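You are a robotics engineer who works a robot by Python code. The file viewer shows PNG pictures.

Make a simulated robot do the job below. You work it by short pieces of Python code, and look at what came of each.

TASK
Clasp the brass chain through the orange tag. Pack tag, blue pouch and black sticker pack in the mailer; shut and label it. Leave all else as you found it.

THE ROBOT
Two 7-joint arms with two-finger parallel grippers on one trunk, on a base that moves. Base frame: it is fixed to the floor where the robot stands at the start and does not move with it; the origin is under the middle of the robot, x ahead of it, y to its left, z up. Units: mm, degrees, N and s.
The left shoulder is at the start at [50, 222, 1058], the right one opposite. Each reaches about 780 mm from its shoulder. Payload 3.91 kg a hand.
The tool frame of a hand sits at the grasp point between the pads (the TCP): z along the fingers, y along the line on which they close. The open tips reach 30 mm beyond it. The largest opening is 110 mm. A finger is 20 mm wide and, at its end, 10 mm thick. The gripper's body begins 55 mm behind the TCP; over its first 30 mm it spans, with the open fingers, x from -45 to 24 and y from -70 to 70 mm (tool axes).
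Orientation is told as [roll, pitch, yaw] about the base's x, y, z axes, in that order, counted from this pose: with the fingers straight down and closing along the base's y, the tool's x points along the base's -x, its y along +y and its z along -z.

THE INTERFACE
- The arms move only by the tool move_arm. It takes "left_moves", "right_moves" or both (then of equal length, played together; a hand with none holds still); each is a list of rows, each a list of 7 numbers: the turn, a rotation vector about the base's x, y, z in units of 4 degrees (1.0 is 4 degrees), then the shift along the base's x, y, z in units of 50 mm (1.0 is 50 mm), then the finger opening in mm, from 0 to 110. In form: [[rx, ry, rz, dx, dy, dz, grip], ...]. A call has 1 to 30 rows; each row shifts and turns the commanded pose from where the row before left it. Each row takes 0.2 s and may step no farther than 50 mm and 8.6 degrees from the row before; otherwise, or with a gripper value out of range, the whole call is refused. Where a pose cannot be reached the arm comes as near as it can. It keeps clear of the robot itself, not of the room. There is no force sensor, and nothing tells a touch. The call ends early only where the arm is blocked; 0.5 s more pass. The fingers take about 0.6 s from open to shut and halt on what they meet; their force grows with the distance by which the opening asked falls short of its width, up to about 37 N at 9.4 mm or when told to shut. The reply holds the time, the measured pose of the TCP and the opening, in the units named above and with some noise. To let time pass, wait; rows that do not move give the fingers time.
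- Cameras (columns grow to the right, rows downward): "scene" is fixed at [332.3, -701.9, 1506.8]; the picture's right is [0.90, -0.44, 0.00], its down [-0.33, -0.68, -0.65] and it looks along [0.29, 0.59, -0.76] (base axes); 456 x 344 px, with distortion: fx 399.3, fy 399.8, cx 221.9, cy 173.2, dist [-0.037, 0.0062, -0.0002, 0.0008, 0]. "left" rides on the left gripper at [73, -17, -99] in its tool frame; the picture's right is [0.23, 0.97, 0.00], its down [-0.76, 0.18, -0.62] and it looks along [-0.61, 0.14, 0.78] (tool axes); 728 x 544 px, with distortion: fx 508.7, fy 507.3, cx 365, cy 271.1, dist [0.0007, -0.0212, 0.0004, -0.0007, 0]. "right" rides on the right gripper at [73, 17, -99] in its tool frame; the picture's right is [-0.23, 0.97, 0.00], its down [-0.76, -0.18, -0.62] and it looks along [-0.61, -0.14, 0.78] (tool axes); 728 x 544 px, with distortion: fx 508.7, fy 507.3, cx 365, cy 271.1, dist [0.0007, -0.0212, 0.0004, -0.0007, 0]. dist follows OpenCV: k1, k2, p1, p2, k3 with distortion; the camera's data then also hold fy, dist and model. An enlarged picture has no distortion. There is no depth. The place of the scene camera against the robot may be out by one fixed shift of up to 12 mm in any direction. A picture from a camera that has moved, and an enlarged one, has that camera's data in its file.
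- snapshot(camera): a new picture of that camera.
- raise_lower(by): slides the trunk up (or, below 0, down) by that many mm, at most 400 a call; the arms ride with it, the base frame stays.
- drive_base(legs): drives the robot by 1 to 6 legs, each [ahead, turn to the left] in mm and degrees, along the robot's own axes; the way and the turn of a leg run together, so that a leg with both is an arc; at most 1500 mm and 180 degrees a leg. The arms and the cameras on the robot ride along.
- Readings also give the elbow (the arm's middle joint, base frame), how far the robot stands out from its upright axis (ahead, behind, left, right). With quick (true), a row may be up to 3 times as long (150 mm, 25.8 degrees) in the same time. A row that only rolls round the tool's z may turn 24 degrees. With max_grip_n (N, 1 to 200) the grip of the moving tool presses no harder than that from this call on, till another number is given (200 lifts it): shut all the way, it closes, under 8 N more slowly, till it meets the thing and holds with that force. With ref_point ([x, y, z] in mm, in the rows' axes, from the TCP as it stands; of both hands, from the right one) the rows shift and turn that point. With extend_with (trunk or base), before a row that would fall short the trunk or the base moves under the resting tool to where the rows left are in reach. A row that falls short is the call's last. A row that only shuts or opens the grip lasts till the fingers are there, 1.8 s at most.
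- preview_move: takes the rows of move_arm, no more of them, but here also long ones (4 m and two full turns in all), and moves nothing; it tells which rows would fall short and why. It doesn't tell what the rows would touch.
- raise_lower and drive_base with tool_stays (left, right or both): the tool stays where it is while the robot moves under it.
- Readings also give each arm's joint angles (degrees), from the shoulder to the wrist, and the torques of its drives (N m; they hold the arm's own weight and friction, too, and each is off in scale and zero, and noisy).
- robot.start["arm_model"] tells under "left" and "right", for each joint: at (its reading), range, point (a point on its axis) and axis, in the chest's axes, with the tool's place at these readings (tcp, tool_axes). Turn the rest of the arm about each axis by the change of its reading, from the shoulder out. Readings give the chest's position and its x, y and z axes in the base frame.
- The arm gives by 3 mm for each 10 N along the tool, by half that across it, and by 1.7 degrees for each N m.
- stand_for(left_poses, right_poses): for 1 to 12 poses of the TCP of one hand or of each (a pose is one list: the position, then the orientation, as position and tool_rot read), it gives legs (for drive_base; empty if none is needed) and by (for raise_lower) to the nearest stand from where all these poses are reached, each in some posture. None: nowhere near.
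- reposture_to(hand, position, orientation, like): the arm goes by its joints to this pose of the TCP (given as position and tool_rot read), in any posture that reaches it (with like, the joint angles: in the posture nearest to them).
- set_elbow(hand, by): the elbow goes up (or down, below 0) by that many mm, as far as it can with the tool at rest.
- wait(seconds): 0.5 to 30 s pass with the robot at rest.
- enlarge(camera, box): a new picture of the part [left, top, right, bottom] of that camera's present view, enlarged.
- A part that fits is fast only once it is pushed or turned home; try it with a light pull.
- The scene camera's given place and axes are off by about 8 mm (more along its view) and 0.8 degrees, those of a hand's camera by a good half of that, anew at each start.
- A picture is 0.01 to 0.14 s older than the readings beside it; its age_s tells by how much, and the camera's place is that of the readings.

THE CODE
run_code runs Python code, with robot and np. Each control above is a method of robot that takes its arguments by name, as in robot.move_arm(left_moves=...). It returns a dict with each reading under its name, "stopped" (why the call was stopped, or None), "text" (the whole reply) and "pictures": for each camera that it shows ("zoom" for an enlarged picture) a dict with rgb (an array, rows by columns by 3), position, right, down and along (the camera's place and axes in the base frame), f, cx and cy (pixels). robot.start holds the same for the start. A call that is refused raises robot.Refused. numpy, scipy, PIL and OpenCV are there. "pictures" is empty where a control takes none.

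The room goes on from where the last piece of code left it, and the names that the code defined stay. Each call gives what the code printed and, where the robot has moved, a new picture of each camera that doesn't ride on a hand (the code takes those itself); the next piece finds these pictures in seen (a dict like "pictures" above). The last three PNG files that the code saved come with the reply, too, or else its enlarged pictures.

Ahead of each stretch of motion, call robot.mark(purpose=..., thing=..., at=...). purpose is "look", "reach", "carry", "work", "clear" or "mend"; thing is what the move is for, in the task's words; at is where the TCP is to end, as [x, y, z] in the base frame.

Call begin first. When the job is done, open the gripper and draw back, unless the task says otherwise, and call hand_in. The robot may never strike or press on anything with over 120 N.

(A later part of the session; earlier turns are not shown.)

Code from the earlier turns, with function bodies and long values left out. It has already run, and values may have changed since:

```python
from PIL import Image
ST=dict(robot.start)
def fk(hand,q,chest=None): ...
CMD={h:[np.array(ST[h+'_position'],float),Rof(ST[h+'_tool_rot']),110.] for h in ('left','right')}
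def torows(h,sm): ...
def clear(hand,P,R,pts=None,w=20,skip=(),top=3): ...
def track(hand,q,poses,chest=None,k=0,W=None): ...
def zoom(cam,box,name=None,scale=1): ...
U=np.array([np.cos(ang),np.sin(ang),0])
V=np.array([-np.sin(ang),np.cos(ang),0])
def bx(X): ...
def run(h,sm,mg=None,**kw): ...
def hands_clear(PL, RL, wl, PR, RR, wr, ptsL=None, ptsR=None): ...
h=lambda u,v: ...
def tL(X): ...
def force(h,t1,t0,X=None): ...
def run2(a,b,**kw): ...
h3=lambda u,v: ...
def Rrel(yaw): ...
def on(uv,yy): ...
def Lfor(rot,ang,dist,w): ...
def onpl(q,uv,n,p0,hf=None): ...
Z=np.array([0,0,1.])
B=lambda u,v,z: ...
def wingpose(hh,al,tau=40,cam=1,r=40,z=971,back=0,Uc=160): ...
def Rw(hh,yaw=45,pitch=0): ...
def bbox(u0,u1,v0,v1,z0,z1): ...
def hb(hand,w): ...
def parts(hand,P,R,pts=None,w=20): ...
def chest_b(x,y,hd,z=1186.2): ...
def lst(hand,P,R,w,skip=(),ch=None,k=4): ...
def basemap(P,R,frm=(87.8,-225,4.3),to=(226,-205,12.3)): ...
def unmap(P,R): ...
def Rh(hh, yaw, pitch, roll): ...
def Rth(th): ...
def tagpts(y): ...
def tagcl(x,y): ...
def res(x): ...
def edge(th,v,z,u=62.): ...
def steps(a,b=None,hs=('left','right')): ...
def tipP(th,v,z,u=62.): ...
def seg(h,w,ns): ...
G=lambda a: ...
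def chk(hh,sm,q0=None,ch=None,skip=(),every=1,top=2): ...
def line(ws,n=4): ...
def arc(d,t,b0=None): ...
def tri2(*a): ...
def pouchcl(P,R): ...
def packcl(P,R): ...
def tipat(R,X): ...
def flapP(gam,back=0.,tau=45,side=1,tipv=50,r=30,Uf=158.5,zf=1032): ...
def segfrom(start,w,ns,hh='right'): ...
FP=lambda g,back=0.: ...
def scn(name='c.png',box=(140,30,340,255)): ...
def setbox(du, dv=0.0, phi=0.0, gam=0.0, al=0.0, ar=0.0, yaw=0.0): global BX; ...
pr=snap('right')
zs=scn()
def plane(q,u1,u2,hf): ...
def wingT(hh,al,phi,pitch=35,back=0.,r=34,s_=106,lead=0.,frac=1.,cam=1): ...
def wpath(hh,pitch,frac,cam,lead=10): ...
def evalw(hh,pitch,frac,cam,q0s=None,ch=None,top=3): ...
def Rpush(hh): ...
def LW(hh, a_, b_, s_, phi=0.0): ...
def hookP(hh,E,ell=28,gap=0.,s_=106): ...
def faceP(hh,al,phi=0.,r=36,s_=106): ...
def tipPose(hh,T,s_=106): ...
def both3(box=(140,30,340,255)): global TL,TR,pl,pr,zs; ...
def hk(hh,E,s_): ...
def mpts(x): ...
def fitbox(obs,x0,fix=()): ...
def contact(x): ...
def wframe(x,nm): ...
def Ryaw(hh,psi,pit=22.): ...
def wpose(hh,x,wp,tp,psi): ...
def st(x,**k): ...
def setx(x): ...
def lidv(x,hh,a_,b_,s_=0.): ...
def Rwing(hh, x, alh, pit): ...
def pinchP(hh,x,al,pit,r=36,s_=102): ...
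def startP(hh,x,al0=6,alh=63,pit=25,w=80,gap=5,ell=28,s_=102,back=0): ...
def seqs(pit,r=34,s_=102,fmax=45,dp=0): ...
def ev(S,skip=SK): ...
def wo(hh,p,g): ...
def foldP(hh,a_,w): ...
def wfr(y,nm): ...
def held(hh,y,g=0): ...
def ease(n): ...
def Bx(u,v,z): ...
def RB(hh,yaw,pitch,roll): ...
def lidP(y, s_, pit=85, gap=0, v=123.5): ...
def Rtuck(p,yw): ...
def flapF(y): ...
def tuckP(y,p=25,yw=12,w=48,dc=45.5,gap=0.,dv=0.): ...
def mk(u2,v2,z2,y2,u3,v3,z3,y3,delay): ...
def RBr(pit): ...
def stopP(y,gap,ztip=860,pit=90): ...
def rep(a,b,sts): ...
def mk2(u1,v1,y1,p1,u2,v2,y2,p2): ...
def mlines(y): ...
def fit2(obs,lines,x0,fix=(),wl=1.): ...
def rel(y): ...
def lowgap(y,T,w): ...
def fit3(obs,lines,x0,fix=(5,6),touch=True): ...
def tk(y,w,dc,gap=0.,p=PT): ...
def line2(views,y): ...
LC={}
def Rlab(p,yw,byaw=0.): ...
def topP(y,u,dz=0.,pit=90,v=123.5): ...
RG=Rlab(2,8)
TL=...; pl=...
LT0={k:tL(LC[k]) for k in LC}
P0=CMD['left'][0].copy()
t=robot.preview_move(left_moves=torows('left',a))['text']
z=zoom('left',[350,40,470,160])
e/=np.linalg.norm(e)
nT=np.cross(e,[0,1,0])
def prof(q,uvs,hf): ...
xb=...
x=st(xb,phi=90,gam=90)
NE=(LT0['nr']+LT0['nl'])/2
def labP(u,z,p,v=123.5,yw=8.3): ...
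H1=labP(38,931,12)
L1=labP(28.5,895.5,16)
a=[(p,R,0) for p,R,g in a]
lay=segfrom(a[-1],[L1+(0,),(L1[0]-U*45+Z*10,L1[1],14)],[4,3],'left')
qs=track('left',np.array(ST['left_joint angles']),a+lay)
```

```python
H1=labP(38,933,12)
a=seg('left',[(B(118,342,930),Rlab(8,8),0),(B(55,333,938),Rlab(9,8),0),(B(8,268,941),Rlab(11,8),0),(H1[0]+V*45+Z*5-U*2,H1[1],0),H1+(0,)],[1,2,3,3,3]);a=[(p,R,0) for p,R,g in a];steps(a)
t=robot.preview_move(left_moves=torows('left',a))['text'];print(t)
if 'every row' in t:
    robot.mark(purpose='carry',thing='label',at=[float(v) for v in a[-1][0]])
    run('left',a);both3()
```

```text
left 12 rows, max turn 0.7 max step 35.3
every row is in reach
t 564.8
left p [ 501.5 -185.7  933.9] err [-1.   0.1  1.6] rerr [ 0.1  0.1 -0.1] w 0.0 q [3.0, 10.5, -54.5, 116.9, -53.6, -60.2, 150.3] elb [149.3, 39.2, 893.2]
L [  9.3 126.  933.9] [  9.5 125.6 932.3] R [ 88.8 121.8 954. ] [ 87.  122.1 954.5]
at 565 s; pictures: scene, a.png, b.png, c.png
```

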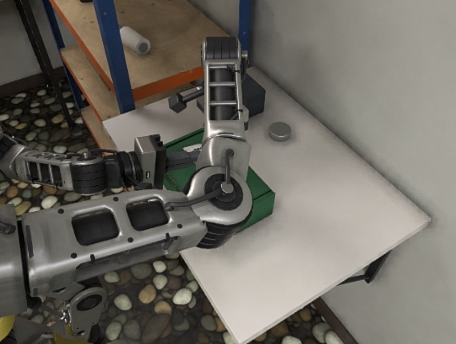

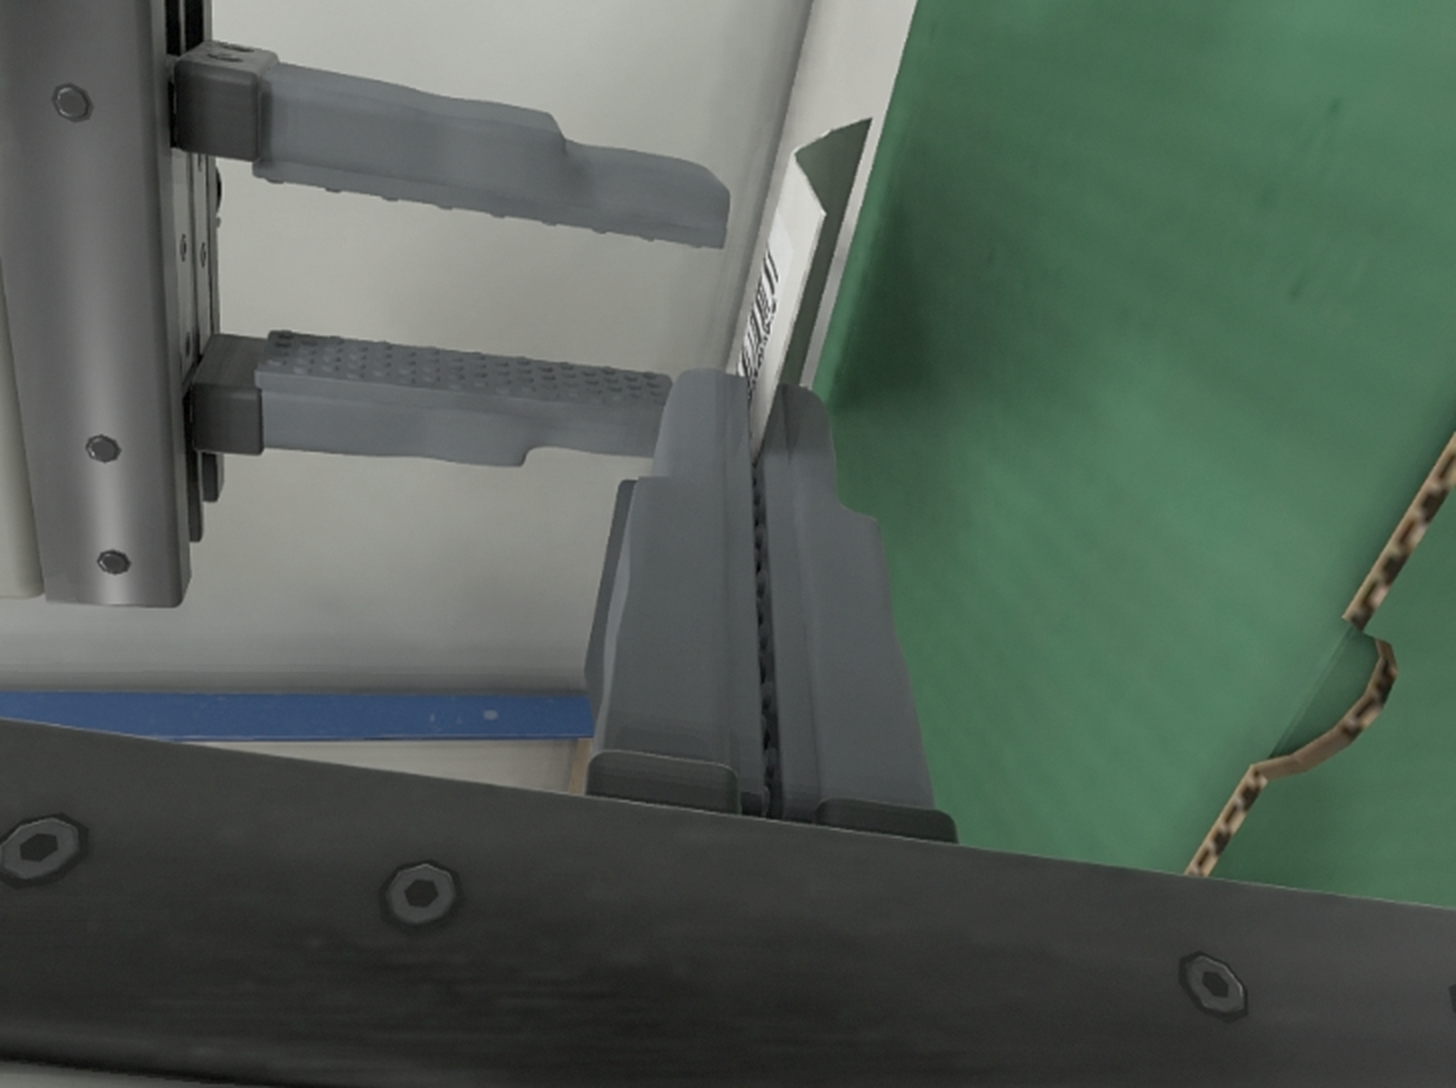

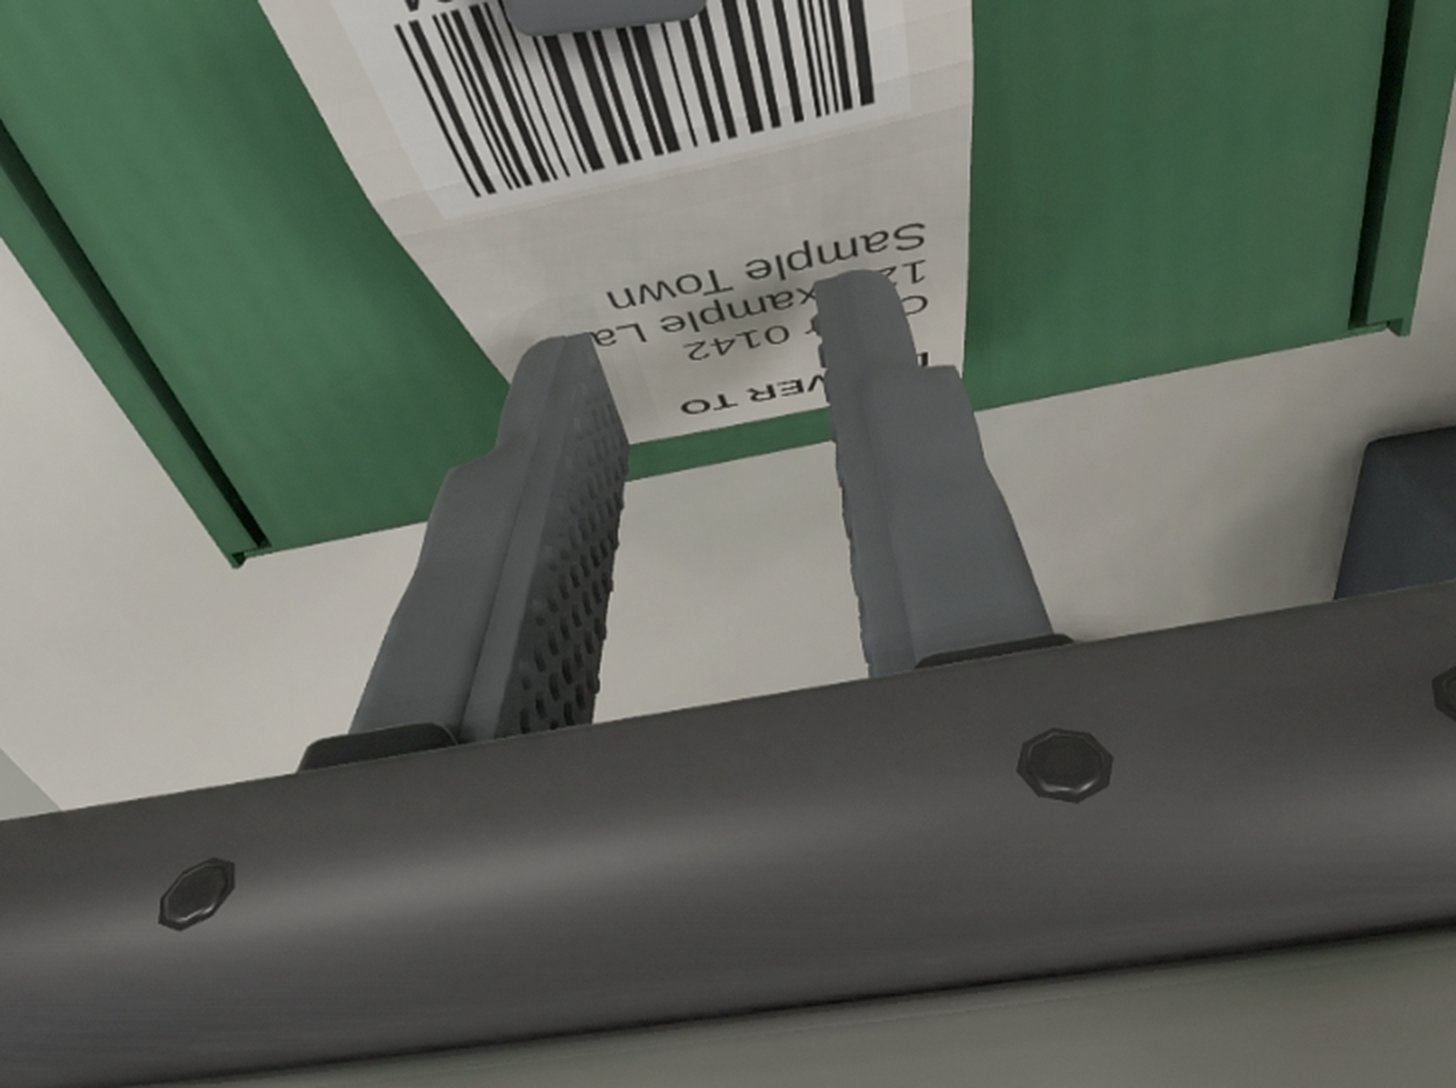

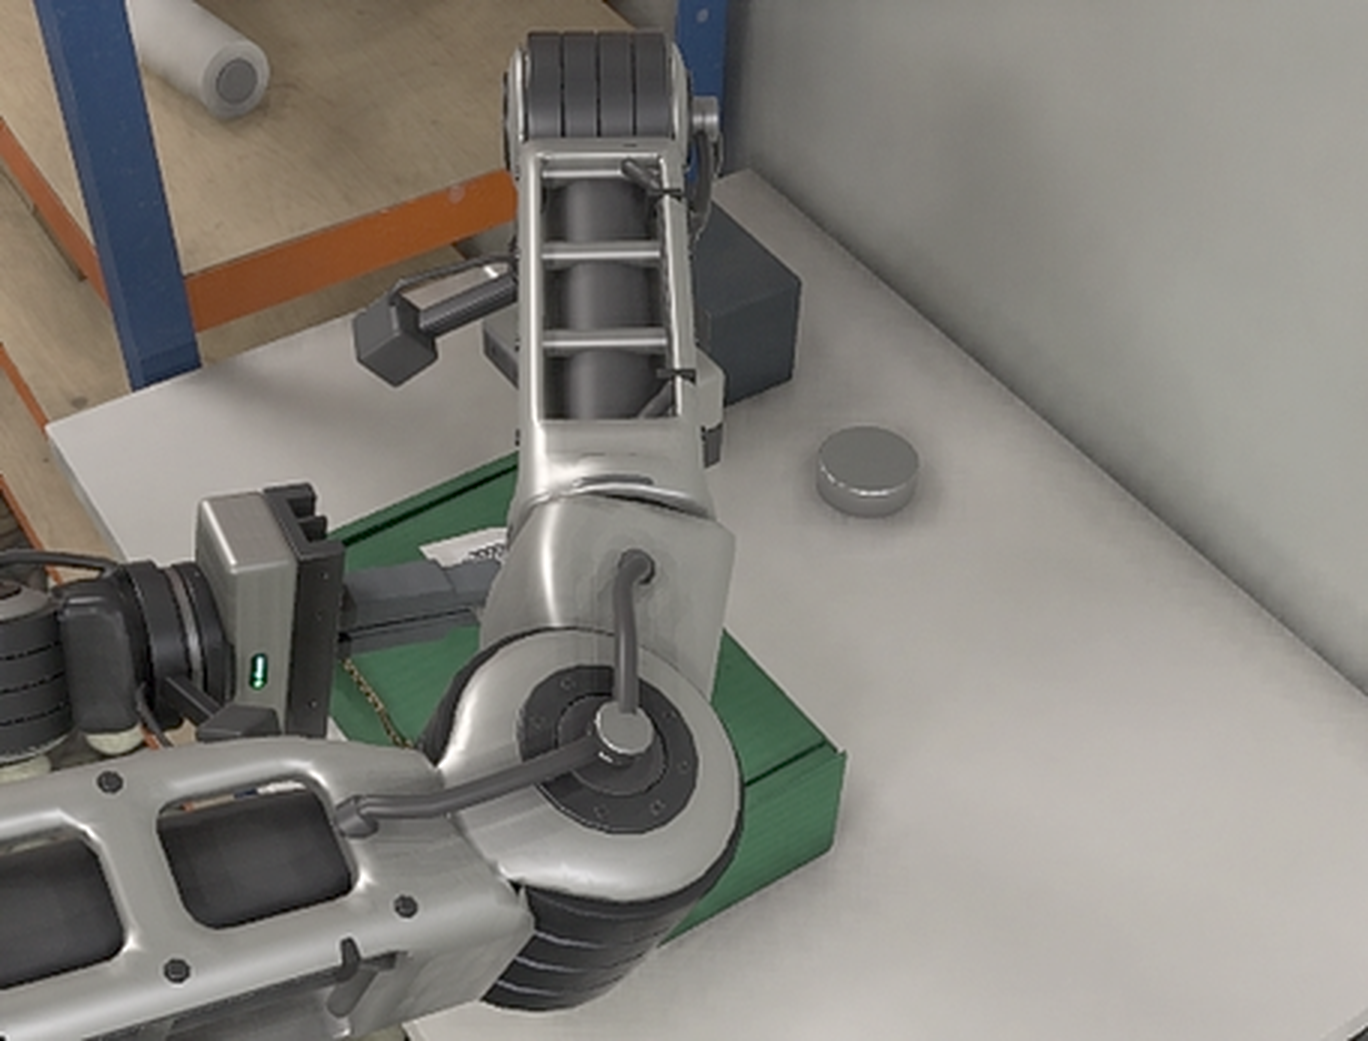

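```python
print('far edge',line2([(pl,h,[(871,119),(812,378)]),(pr,h,[(630,445),(828,408)])],x))
print('hinge',line2([(pl,h,[(917,0),(818,388)]),(pr,h,[(270,548),(1345,333)])],x))
setx(x);O=Bx(0,0,0)
for uv in((630,445),(828,408)): print(((onpl(pr,uv,Z,Z*887,h)-O)@BX['Rz']).round(1))
for uv,zz in(((258,0),929),((375,205),920),((508,383),897),((973,0),925),((965,372),889)): print(uv,((onpl(pr,uv,Z,Z*zz,h)-O)@BX['Rz']).round(1))
print('near edge',((TL[0]+TL[1]@NE-O)@BX['Rz']).round(1))
```

```text
far edge (array([146.4, 882.9]), array([ 1.1, -1.1, -0.3,  0.3]))
hinge (array([158.3, 875. ]), array([ 0.7, -0.7,  0. ,  0. ]))
[143.5  97.4 887. ]
[144.2 136.  887. ]
(258, 0) [ 52.8  85.9 929. ]
(375, 205) [ 79.3  84.4 920. ]
(508, 383) [120.1  83.2 897. ]
(973, 0) [ 71.9 162.3 925. ]
(965, 372) [141.3 161.6 889. ]
near edge [ 37.9 123.9 932.6]
at 565 s; pictures: none, as the robot has not moved
```

```python
a=seg('left',[labP(35,918,12.5)+(0,),labP(27,894.5,16)+(0,)],[2,3]);a=[(p,R,0) for p,R,g in a];a+=[a[-1]]*3
def prP(u,z): 
    setx(x);R=RBr(90);return Bx(u,123.5,z)-R[:,2]*30,R
b=[tuple(CMD['right'])]*2+seg('right',[prP(117,884)+(42,),prP(118,872)+(42,)],[4,2]);steps(a,b)
t=rep(a,b,[x]*8)
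if 'every row' in t:
    robot.mark(purpose='work',thing='label',at=[float(v) for v in b[-1][0]])
    tq0=np.array(ST['right_joint torques']);q0=np.array(ST['right_joint angles'])
    # the left keeps its 22 N; the right only opens, so no limit matters for it
    run2(a,b);print(tq0,ST['right_joint torques'],force('right',ST['right_joint torques'],tq0).round(1));both3()
```

```text
left 8 rows, max turn 1.5 max step 10.2
right 8 rows, max turn 0.0 max step 12.4
0 [  8. 126. 927.] [  3.  11. -54. 116. -54. -60. 151.] [ 73.   6. -73.  71.  69. -99.  59.] (31, 'body', 'front') (48, 'tipA', 'lid') (27.5, 'rcam', 'lbody') 0.0 0.0
1 [  6. 126. 918.] [  2.  11. -55. 115. -55. -59. 153.] [ 73.   6. -73.  71.  69. -99.  59.] (23, 'finA', 'lid') (48, 'tipA', 'lid') (36.9, 'lbody', 'rcam') 0.0 0.0
2 [  3. 125. 908.] [  1.  11. -55. 114. -55. -59. 153.] [ 73.   6. -73.  71.  69. -98.  58.] (13, 'finA', 'lid') (41, 'tipA', 'lid') (39.4, 'lbody', 'rcam') 0.0 0.0
3 [  0. 125. 899.] [  1.  11. -55. 114. -54. -59. 154.] [ 72.   6. -74.  69.  68. -96.  57.] (2, 'tipA', 'lid') (29, 'tipA', 'lid') (37.1, 'rcam', 'lbody') 0.0 0.0
4 [ -1. 125. 894.] [  1.  11. -55. 113. -54. -59. 154.] [ 71.   5. -75.  68.  67. -95.  57.] (-1, 'finA', 'lid') (17, 'tipA', 'lid') (30.5, 'rcam', 'lbody') 0.0 0.0
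5 [ -1. 125. 894.] [  1.  11. -55. 113. -54. -59. 154.] [ 70.   5. -75.  67.  67. -94.  56.] (-1, 'finA', 'lid') (6, 'tipA', 'lid') (22.7, 'rcam', 'lbody') 0.0 0.0
6 [ -1. 125. 894.] [  1.  11. -55. 113. -54. -59. 154.] [ 70.   5. -75.  66.  66. -93.  55.] (-1, 'finA', 'lid') (-1, 'tipA', 'lid') (18.3, 'rcam', 'lbody') 0.0 0.0
7 [ -1. 125. 894.] [  1.  11. -55. 113. -54. -59. 154.] [ 69.   5. -76.  66.  66. -92.  55.] (-1, 'finA', 'lid') (1, 'tipA', 'lid') (17.2, 'rcam', 'lbody') 0.0 0.0
every row is in reach
t 566.6
left p [ 492.  -186.6  895.5] err [0.3 0.5 1.3] rerr [ 0.1 -0.  -0.1] w 0.0 q [2.3, 12.2, -56.5, 113.4, -53.2, -60.5, 155.2] elb [143.7, 49.2, 891.7]
right p [ 587.4 -178.5  905.2] err [-1.1  1.4  3.2] rerr [ 0.  -0.1  0. ] w 42.4 q [69.5, 4.5, -75.0, 65.6, 66.1, -93.0, 55.0] elb [440.3, -426.4, 1086.9]
[14.6 -0.6  5.6  1.6  0.1 -0.   0. ] [10.38, -0.85, 2.62, 0.1, -0.4, 0.7, 0.04] [  3.4   3.6 -12.3]
L [ -0.8 125.4 896. ] [ -1.4 125.4 894.2] R [ 97.7 122.5 906.7] [ 95.6 122.7 902. ]
at 567 s; pictures: scene, a.png, b.png, c.png
```

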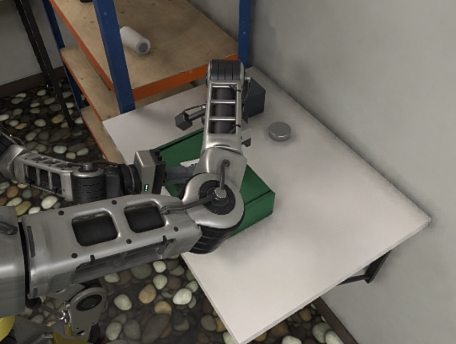

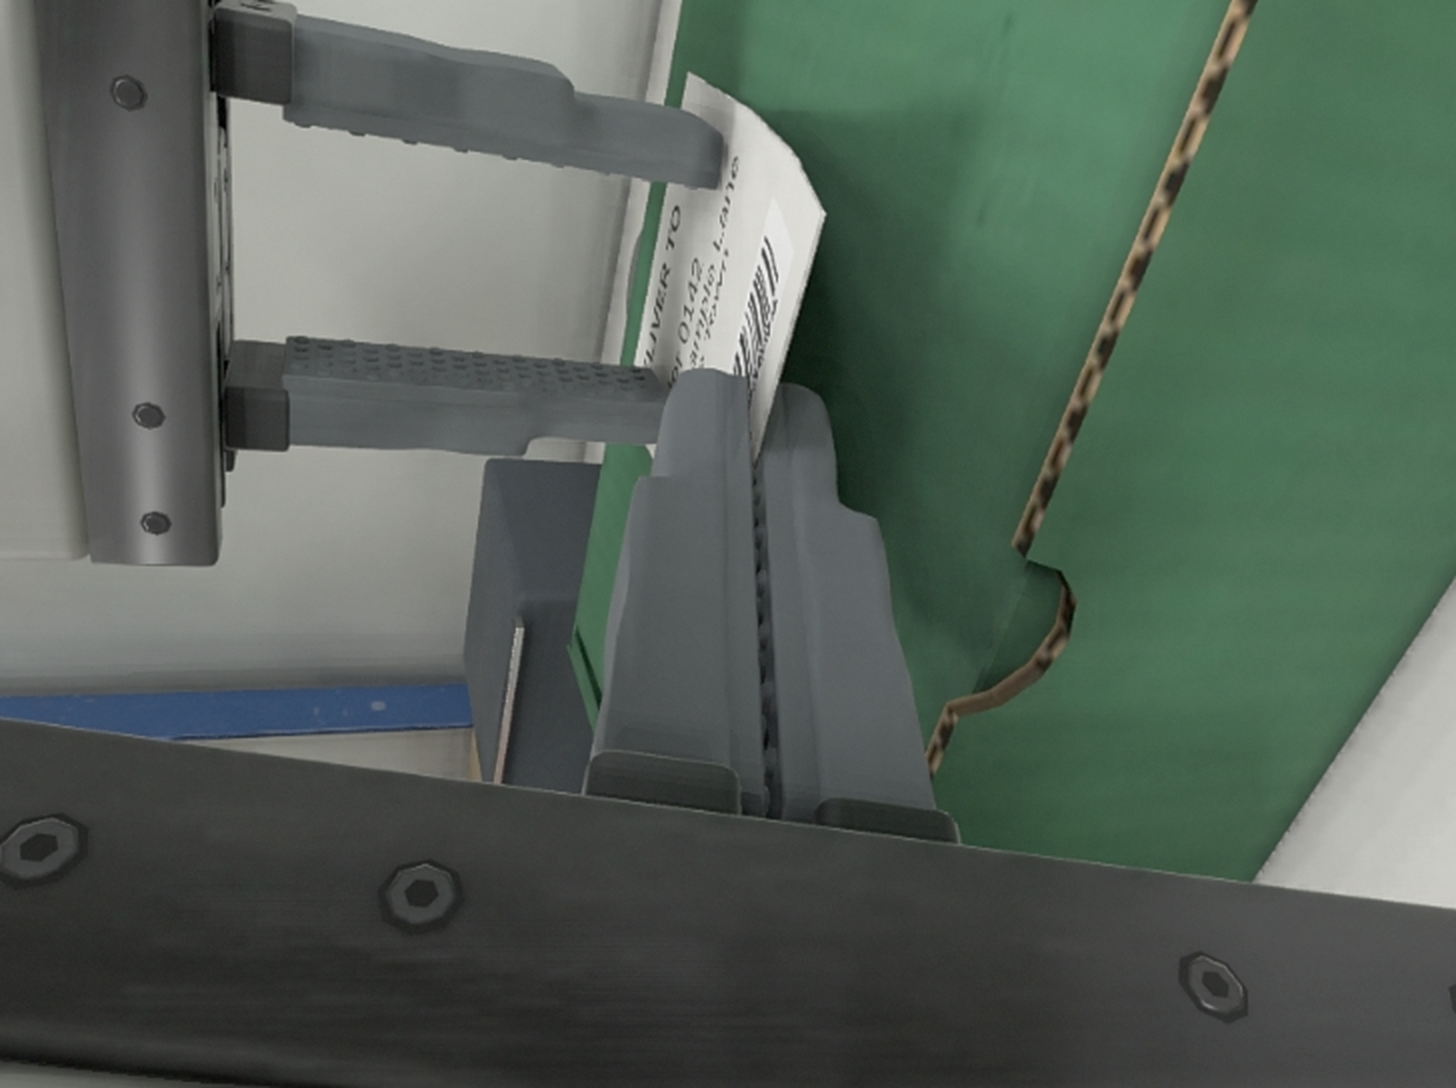

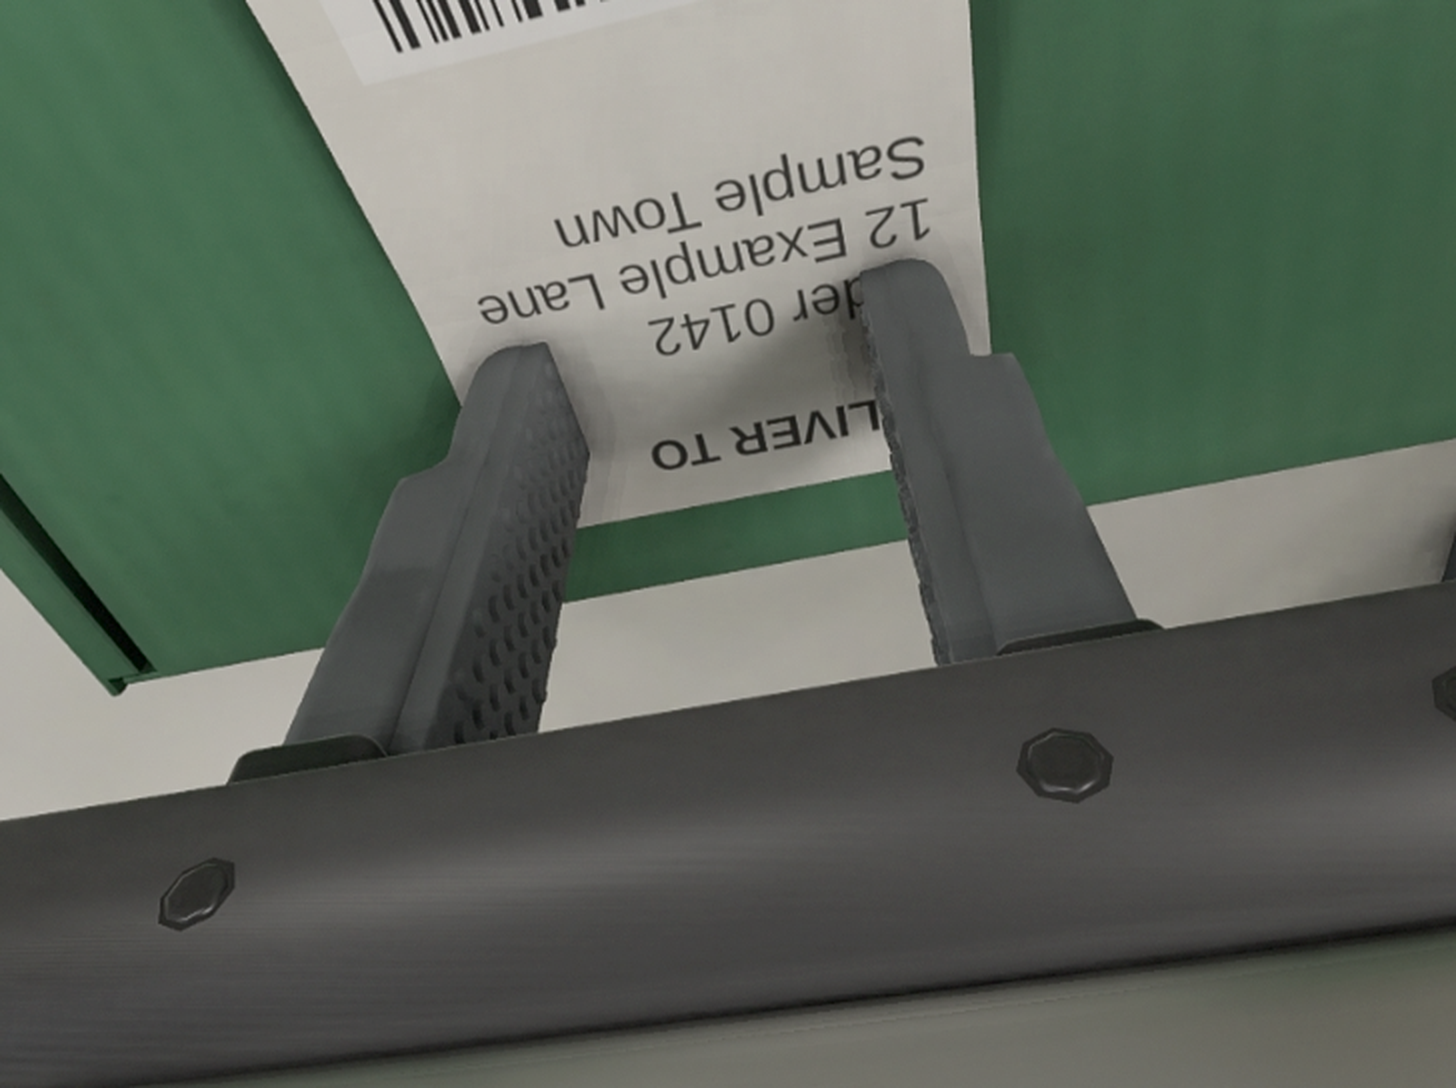

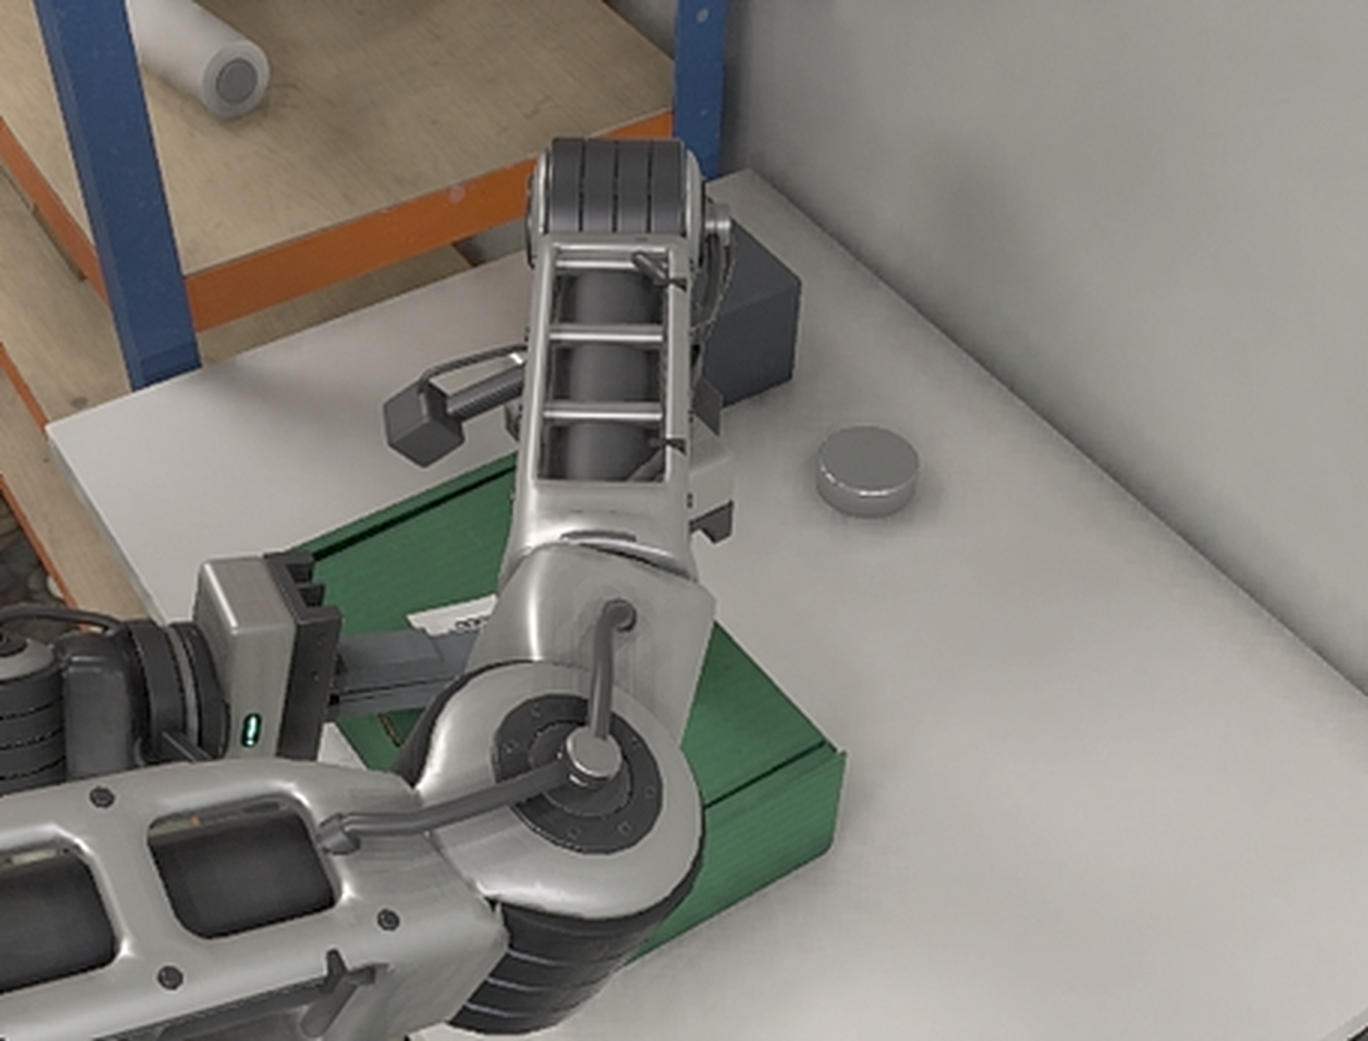

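```python
P0,R0=CMD['left'][0].copy(),CMD['left'][1];up=-R0[:,1]
a=[(P0+up*2,R0,12),(P0+up*6,R0,12)]+segfrom((P0+up*6,R0,12),[(P0+up*6-U*38+Z*2,R0,12),(P0+up*6-U*46+V*30+Z*10,R0,12)],[3,1],'left');steps(a)
t=robot.preview_move(left_moves=torows('left',a))['text'];print(t)
if 'every row' in t:
    robot.mark(purpose='clear',thing='label',at=[float(v) for v in a[-1][0]])
    run('left',a,200);both3()
```

```text
left 6 rows, max turn 0.0 max step 20.5
every row is in reach
t 568.2
left p [ 444.2 -160.8  911. ] err [-0.3  1.   1. ] rerr [ 0.1 -0.  -0.2] w 12.0 q [3.2, 23.0, -65.1, 124.9, -53.9, -70.1, 159.7] elb [141.5, 102.5, 906.7]
L [-45.5 157.5 911.7] [-45.8 155.4 910. ] R [ 97.7 122.5 906.6] [ 95.6 122.7 902. ]
at 568 s; pictures: scene, a.png, b.png, c.png
```

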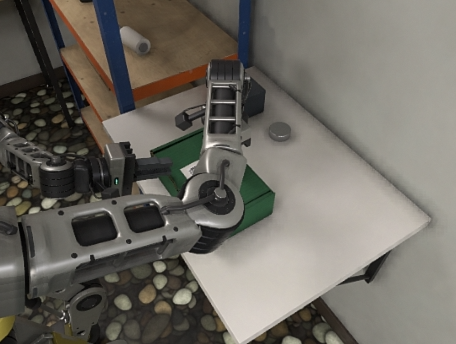

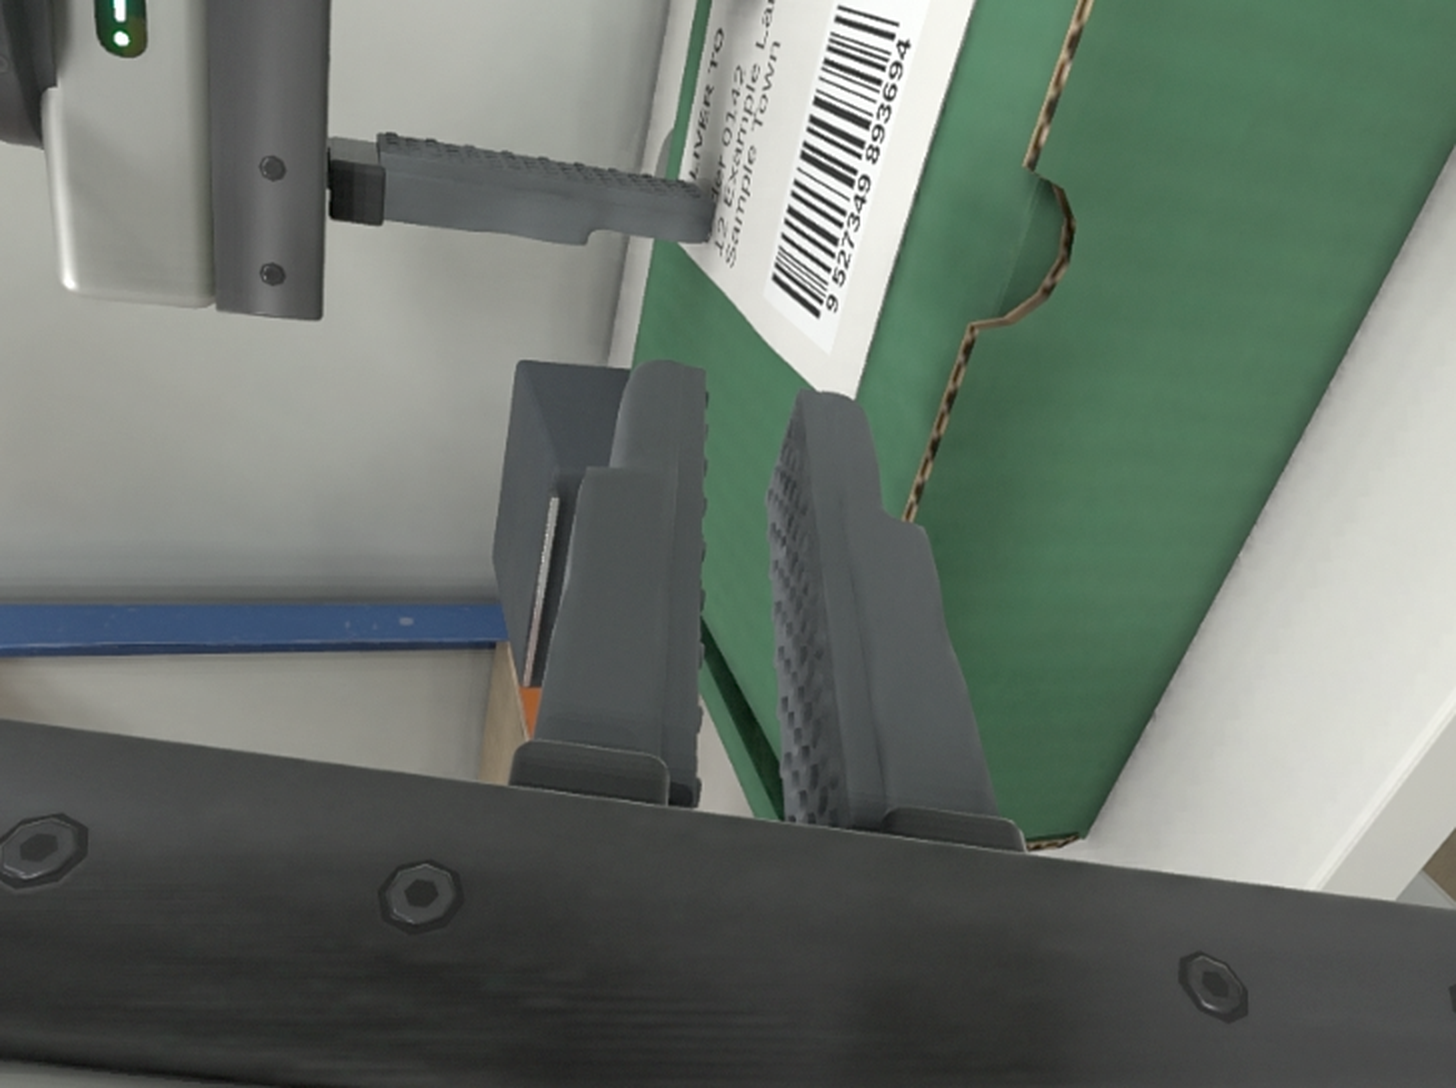

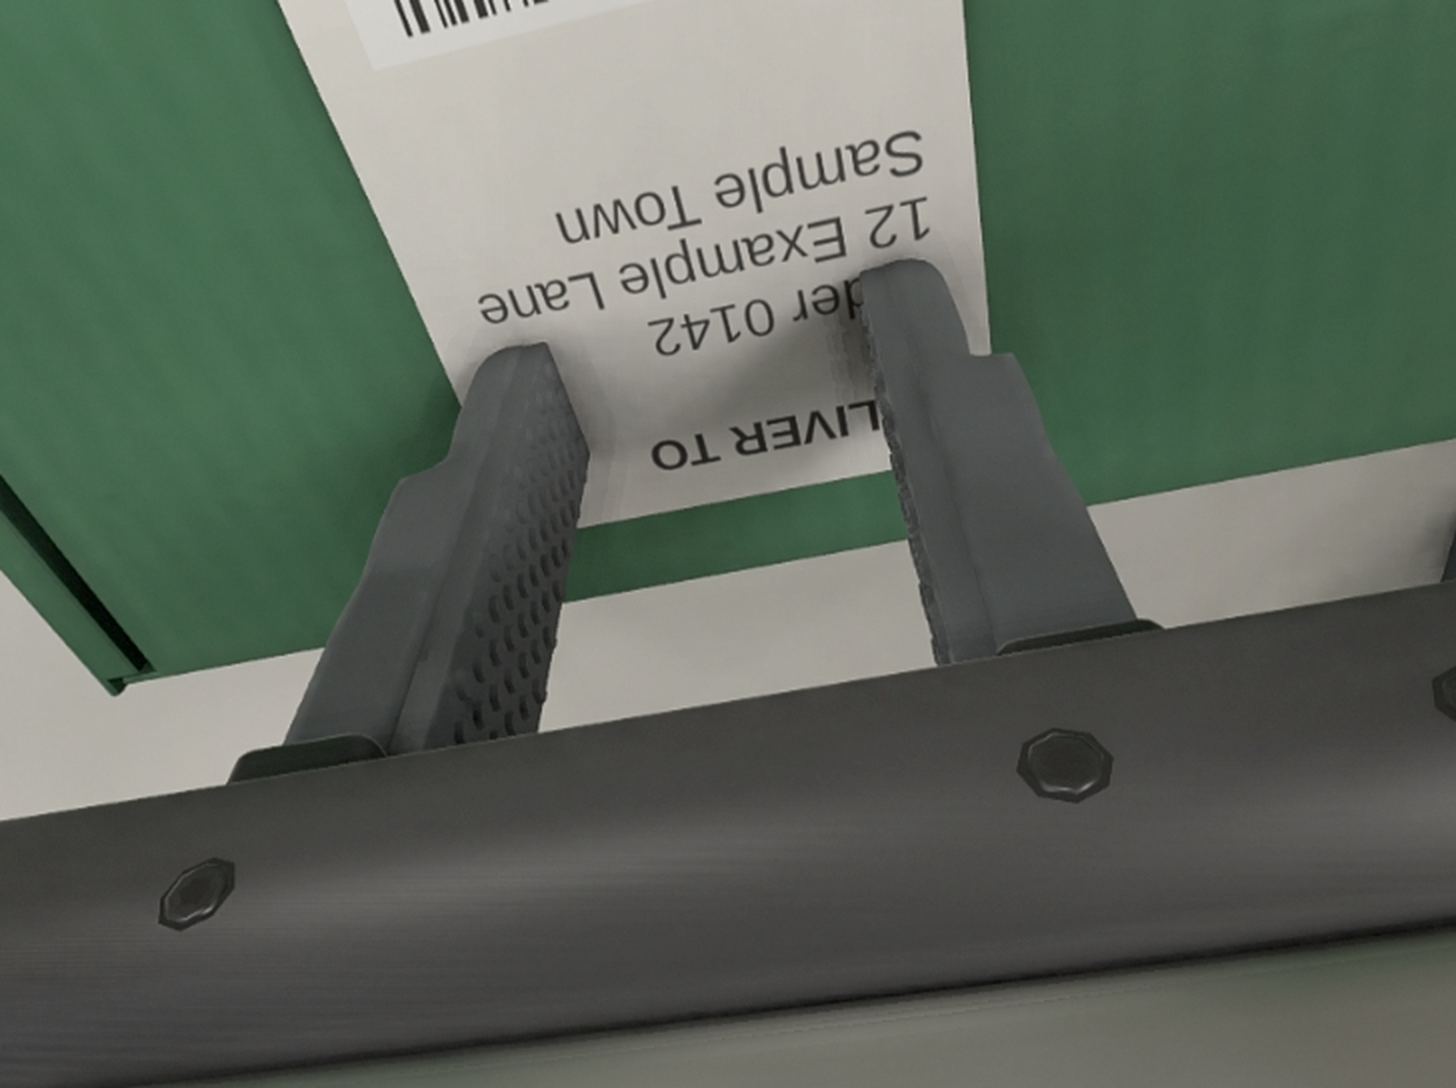

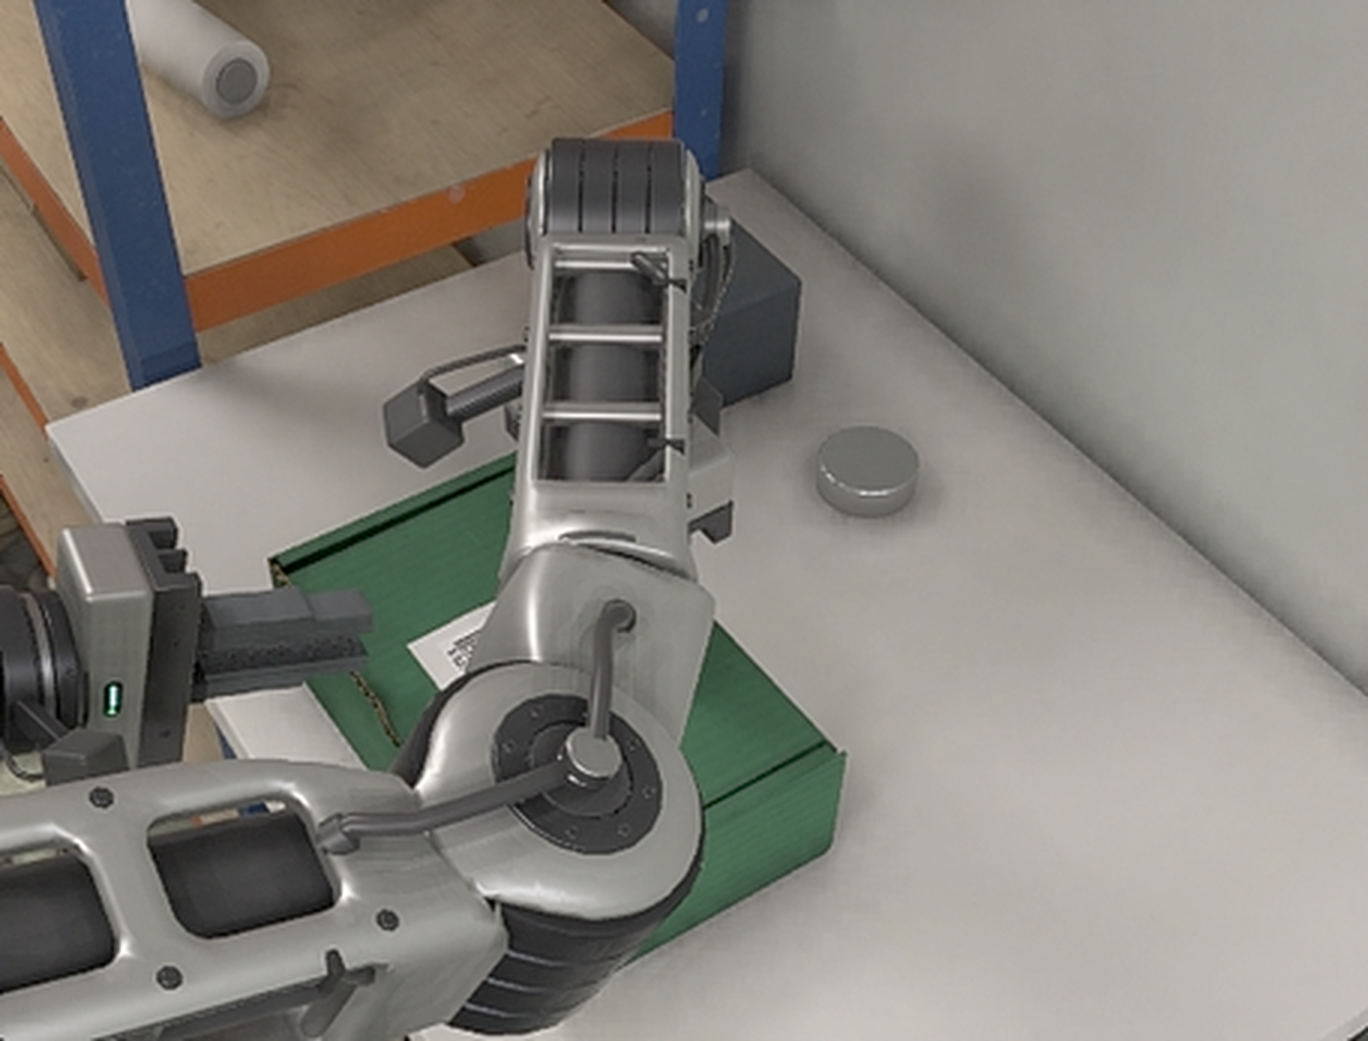

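```python
a=seg('left',[(B(-48,320,935),Rlab(14,8),70)],[6])
b=[prP(u_,z_)+(42,) for u_,z_ in ((117,881),(103,886),(86,884),(81,876.5),(80,871.5),(80,871.5))];steps(a,b)
t=rep(a,b,[x]*6)
if 'every row' in t:
    robot.mark(purpose='work',thing='label',at=[float(v) for v in b[-1][0]])
    run2(a,b);print(ST['right_joint torques'],force('right',ST['right_joint torques'],tq0).round(1));both3()
```

```text
left 6 rows, max turn 0.4 max step 33.3
right 6 rows, max turn 0.0 max step 17.1
0 [-46. 174. 913.] [  3.  27. -64. 127. -53. -69. 161.] [ 70.   5. -75.  66.  66. -94.  55.] (8, 'tipA', 'lid') (5, 'tipA', 'lid') (53.5, 'lfing', 'rcam') 0.0 0.0
1 [-46. 206. 918.] [  1.  34. -62. 131. -51. -67. 163.] [ 69.   6. -75.  71.  66. -95.  58.] (8, 'tipA', 'front') (10, 'tipA', 'lid') (53.1, 'rcam', 'lfing') 0.0 0.0
2 [-47. 239. 923.] [ -0.  41. -59. 135. -50. -65. 167.] [ 68.   8. -75.  77.  66. -96.  62.] (8, 'tipA', 'front') (7, 'tipA', 'lid') (64.2, 'ltipB', 'rbody') 0.0 0.0
3 [-47. 272. 928.] [ -2.  50. -56. 137. -49. -62. 172.] [ 67.   9. -75.  78.  66. -95.  62.] (17, 'tipA', 'front') (0, 'tipA', 'lid') (74.9, 'lcam', 'rcam') 0.0 0.0
4 [-48. 305. 933.] [-15.  52. -40. 139. -48. -53. 172.] [ 67.   9. -76.  78.  65. -95.  62.] (49, 'tipA', 'front') (2, 'tipA', 'lid') (85.9, 'lcam', 'rcam') 0.0 0.0
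5 [-48. 320. 935.] [-22.  53. -32. 140. -48. -49. 172.] [ 67.   9. -76.  78.  65. -95.  62.] (63, 'tipA', 'front') (2, 'tipA', 'lid') (94.7, 'lcam', 'rcam') 0.0 0.0
every row is in reach
t 569.9
left p [424.1   0.9 936.3] err [-1.3 -0.8  1.3] rerr [0.  0.2 0.1] w 70.2 q [-28.2, 45.2, -24.2, 140.2, -44.4, -42.9, 162.9] elb [18.5, 197.6, 990.6]
right p [ 553.1 -184.8  903.1] err [ 2.3 -0.2  1.6] rerr [-0.1 -0.4 -0.3] w 42.4 q [67.1, 8.7, -75.5, 77.9, 65.3, -94.9, 62.7] elb [434.3, -446.9, 1077.4]
[11.53, -1.15, 4.03, 1.76, 0.34, -0.03, 0.05] [-2.6  0.9 -5.4]
L [-48.1 320.7 936.6] [-48. 320. 935.] R [ 59.8 122.3 906.1] [ 57.6 121.8 901.5]
at 570 s; pictures: scene, a.png, b.png, c.png
```

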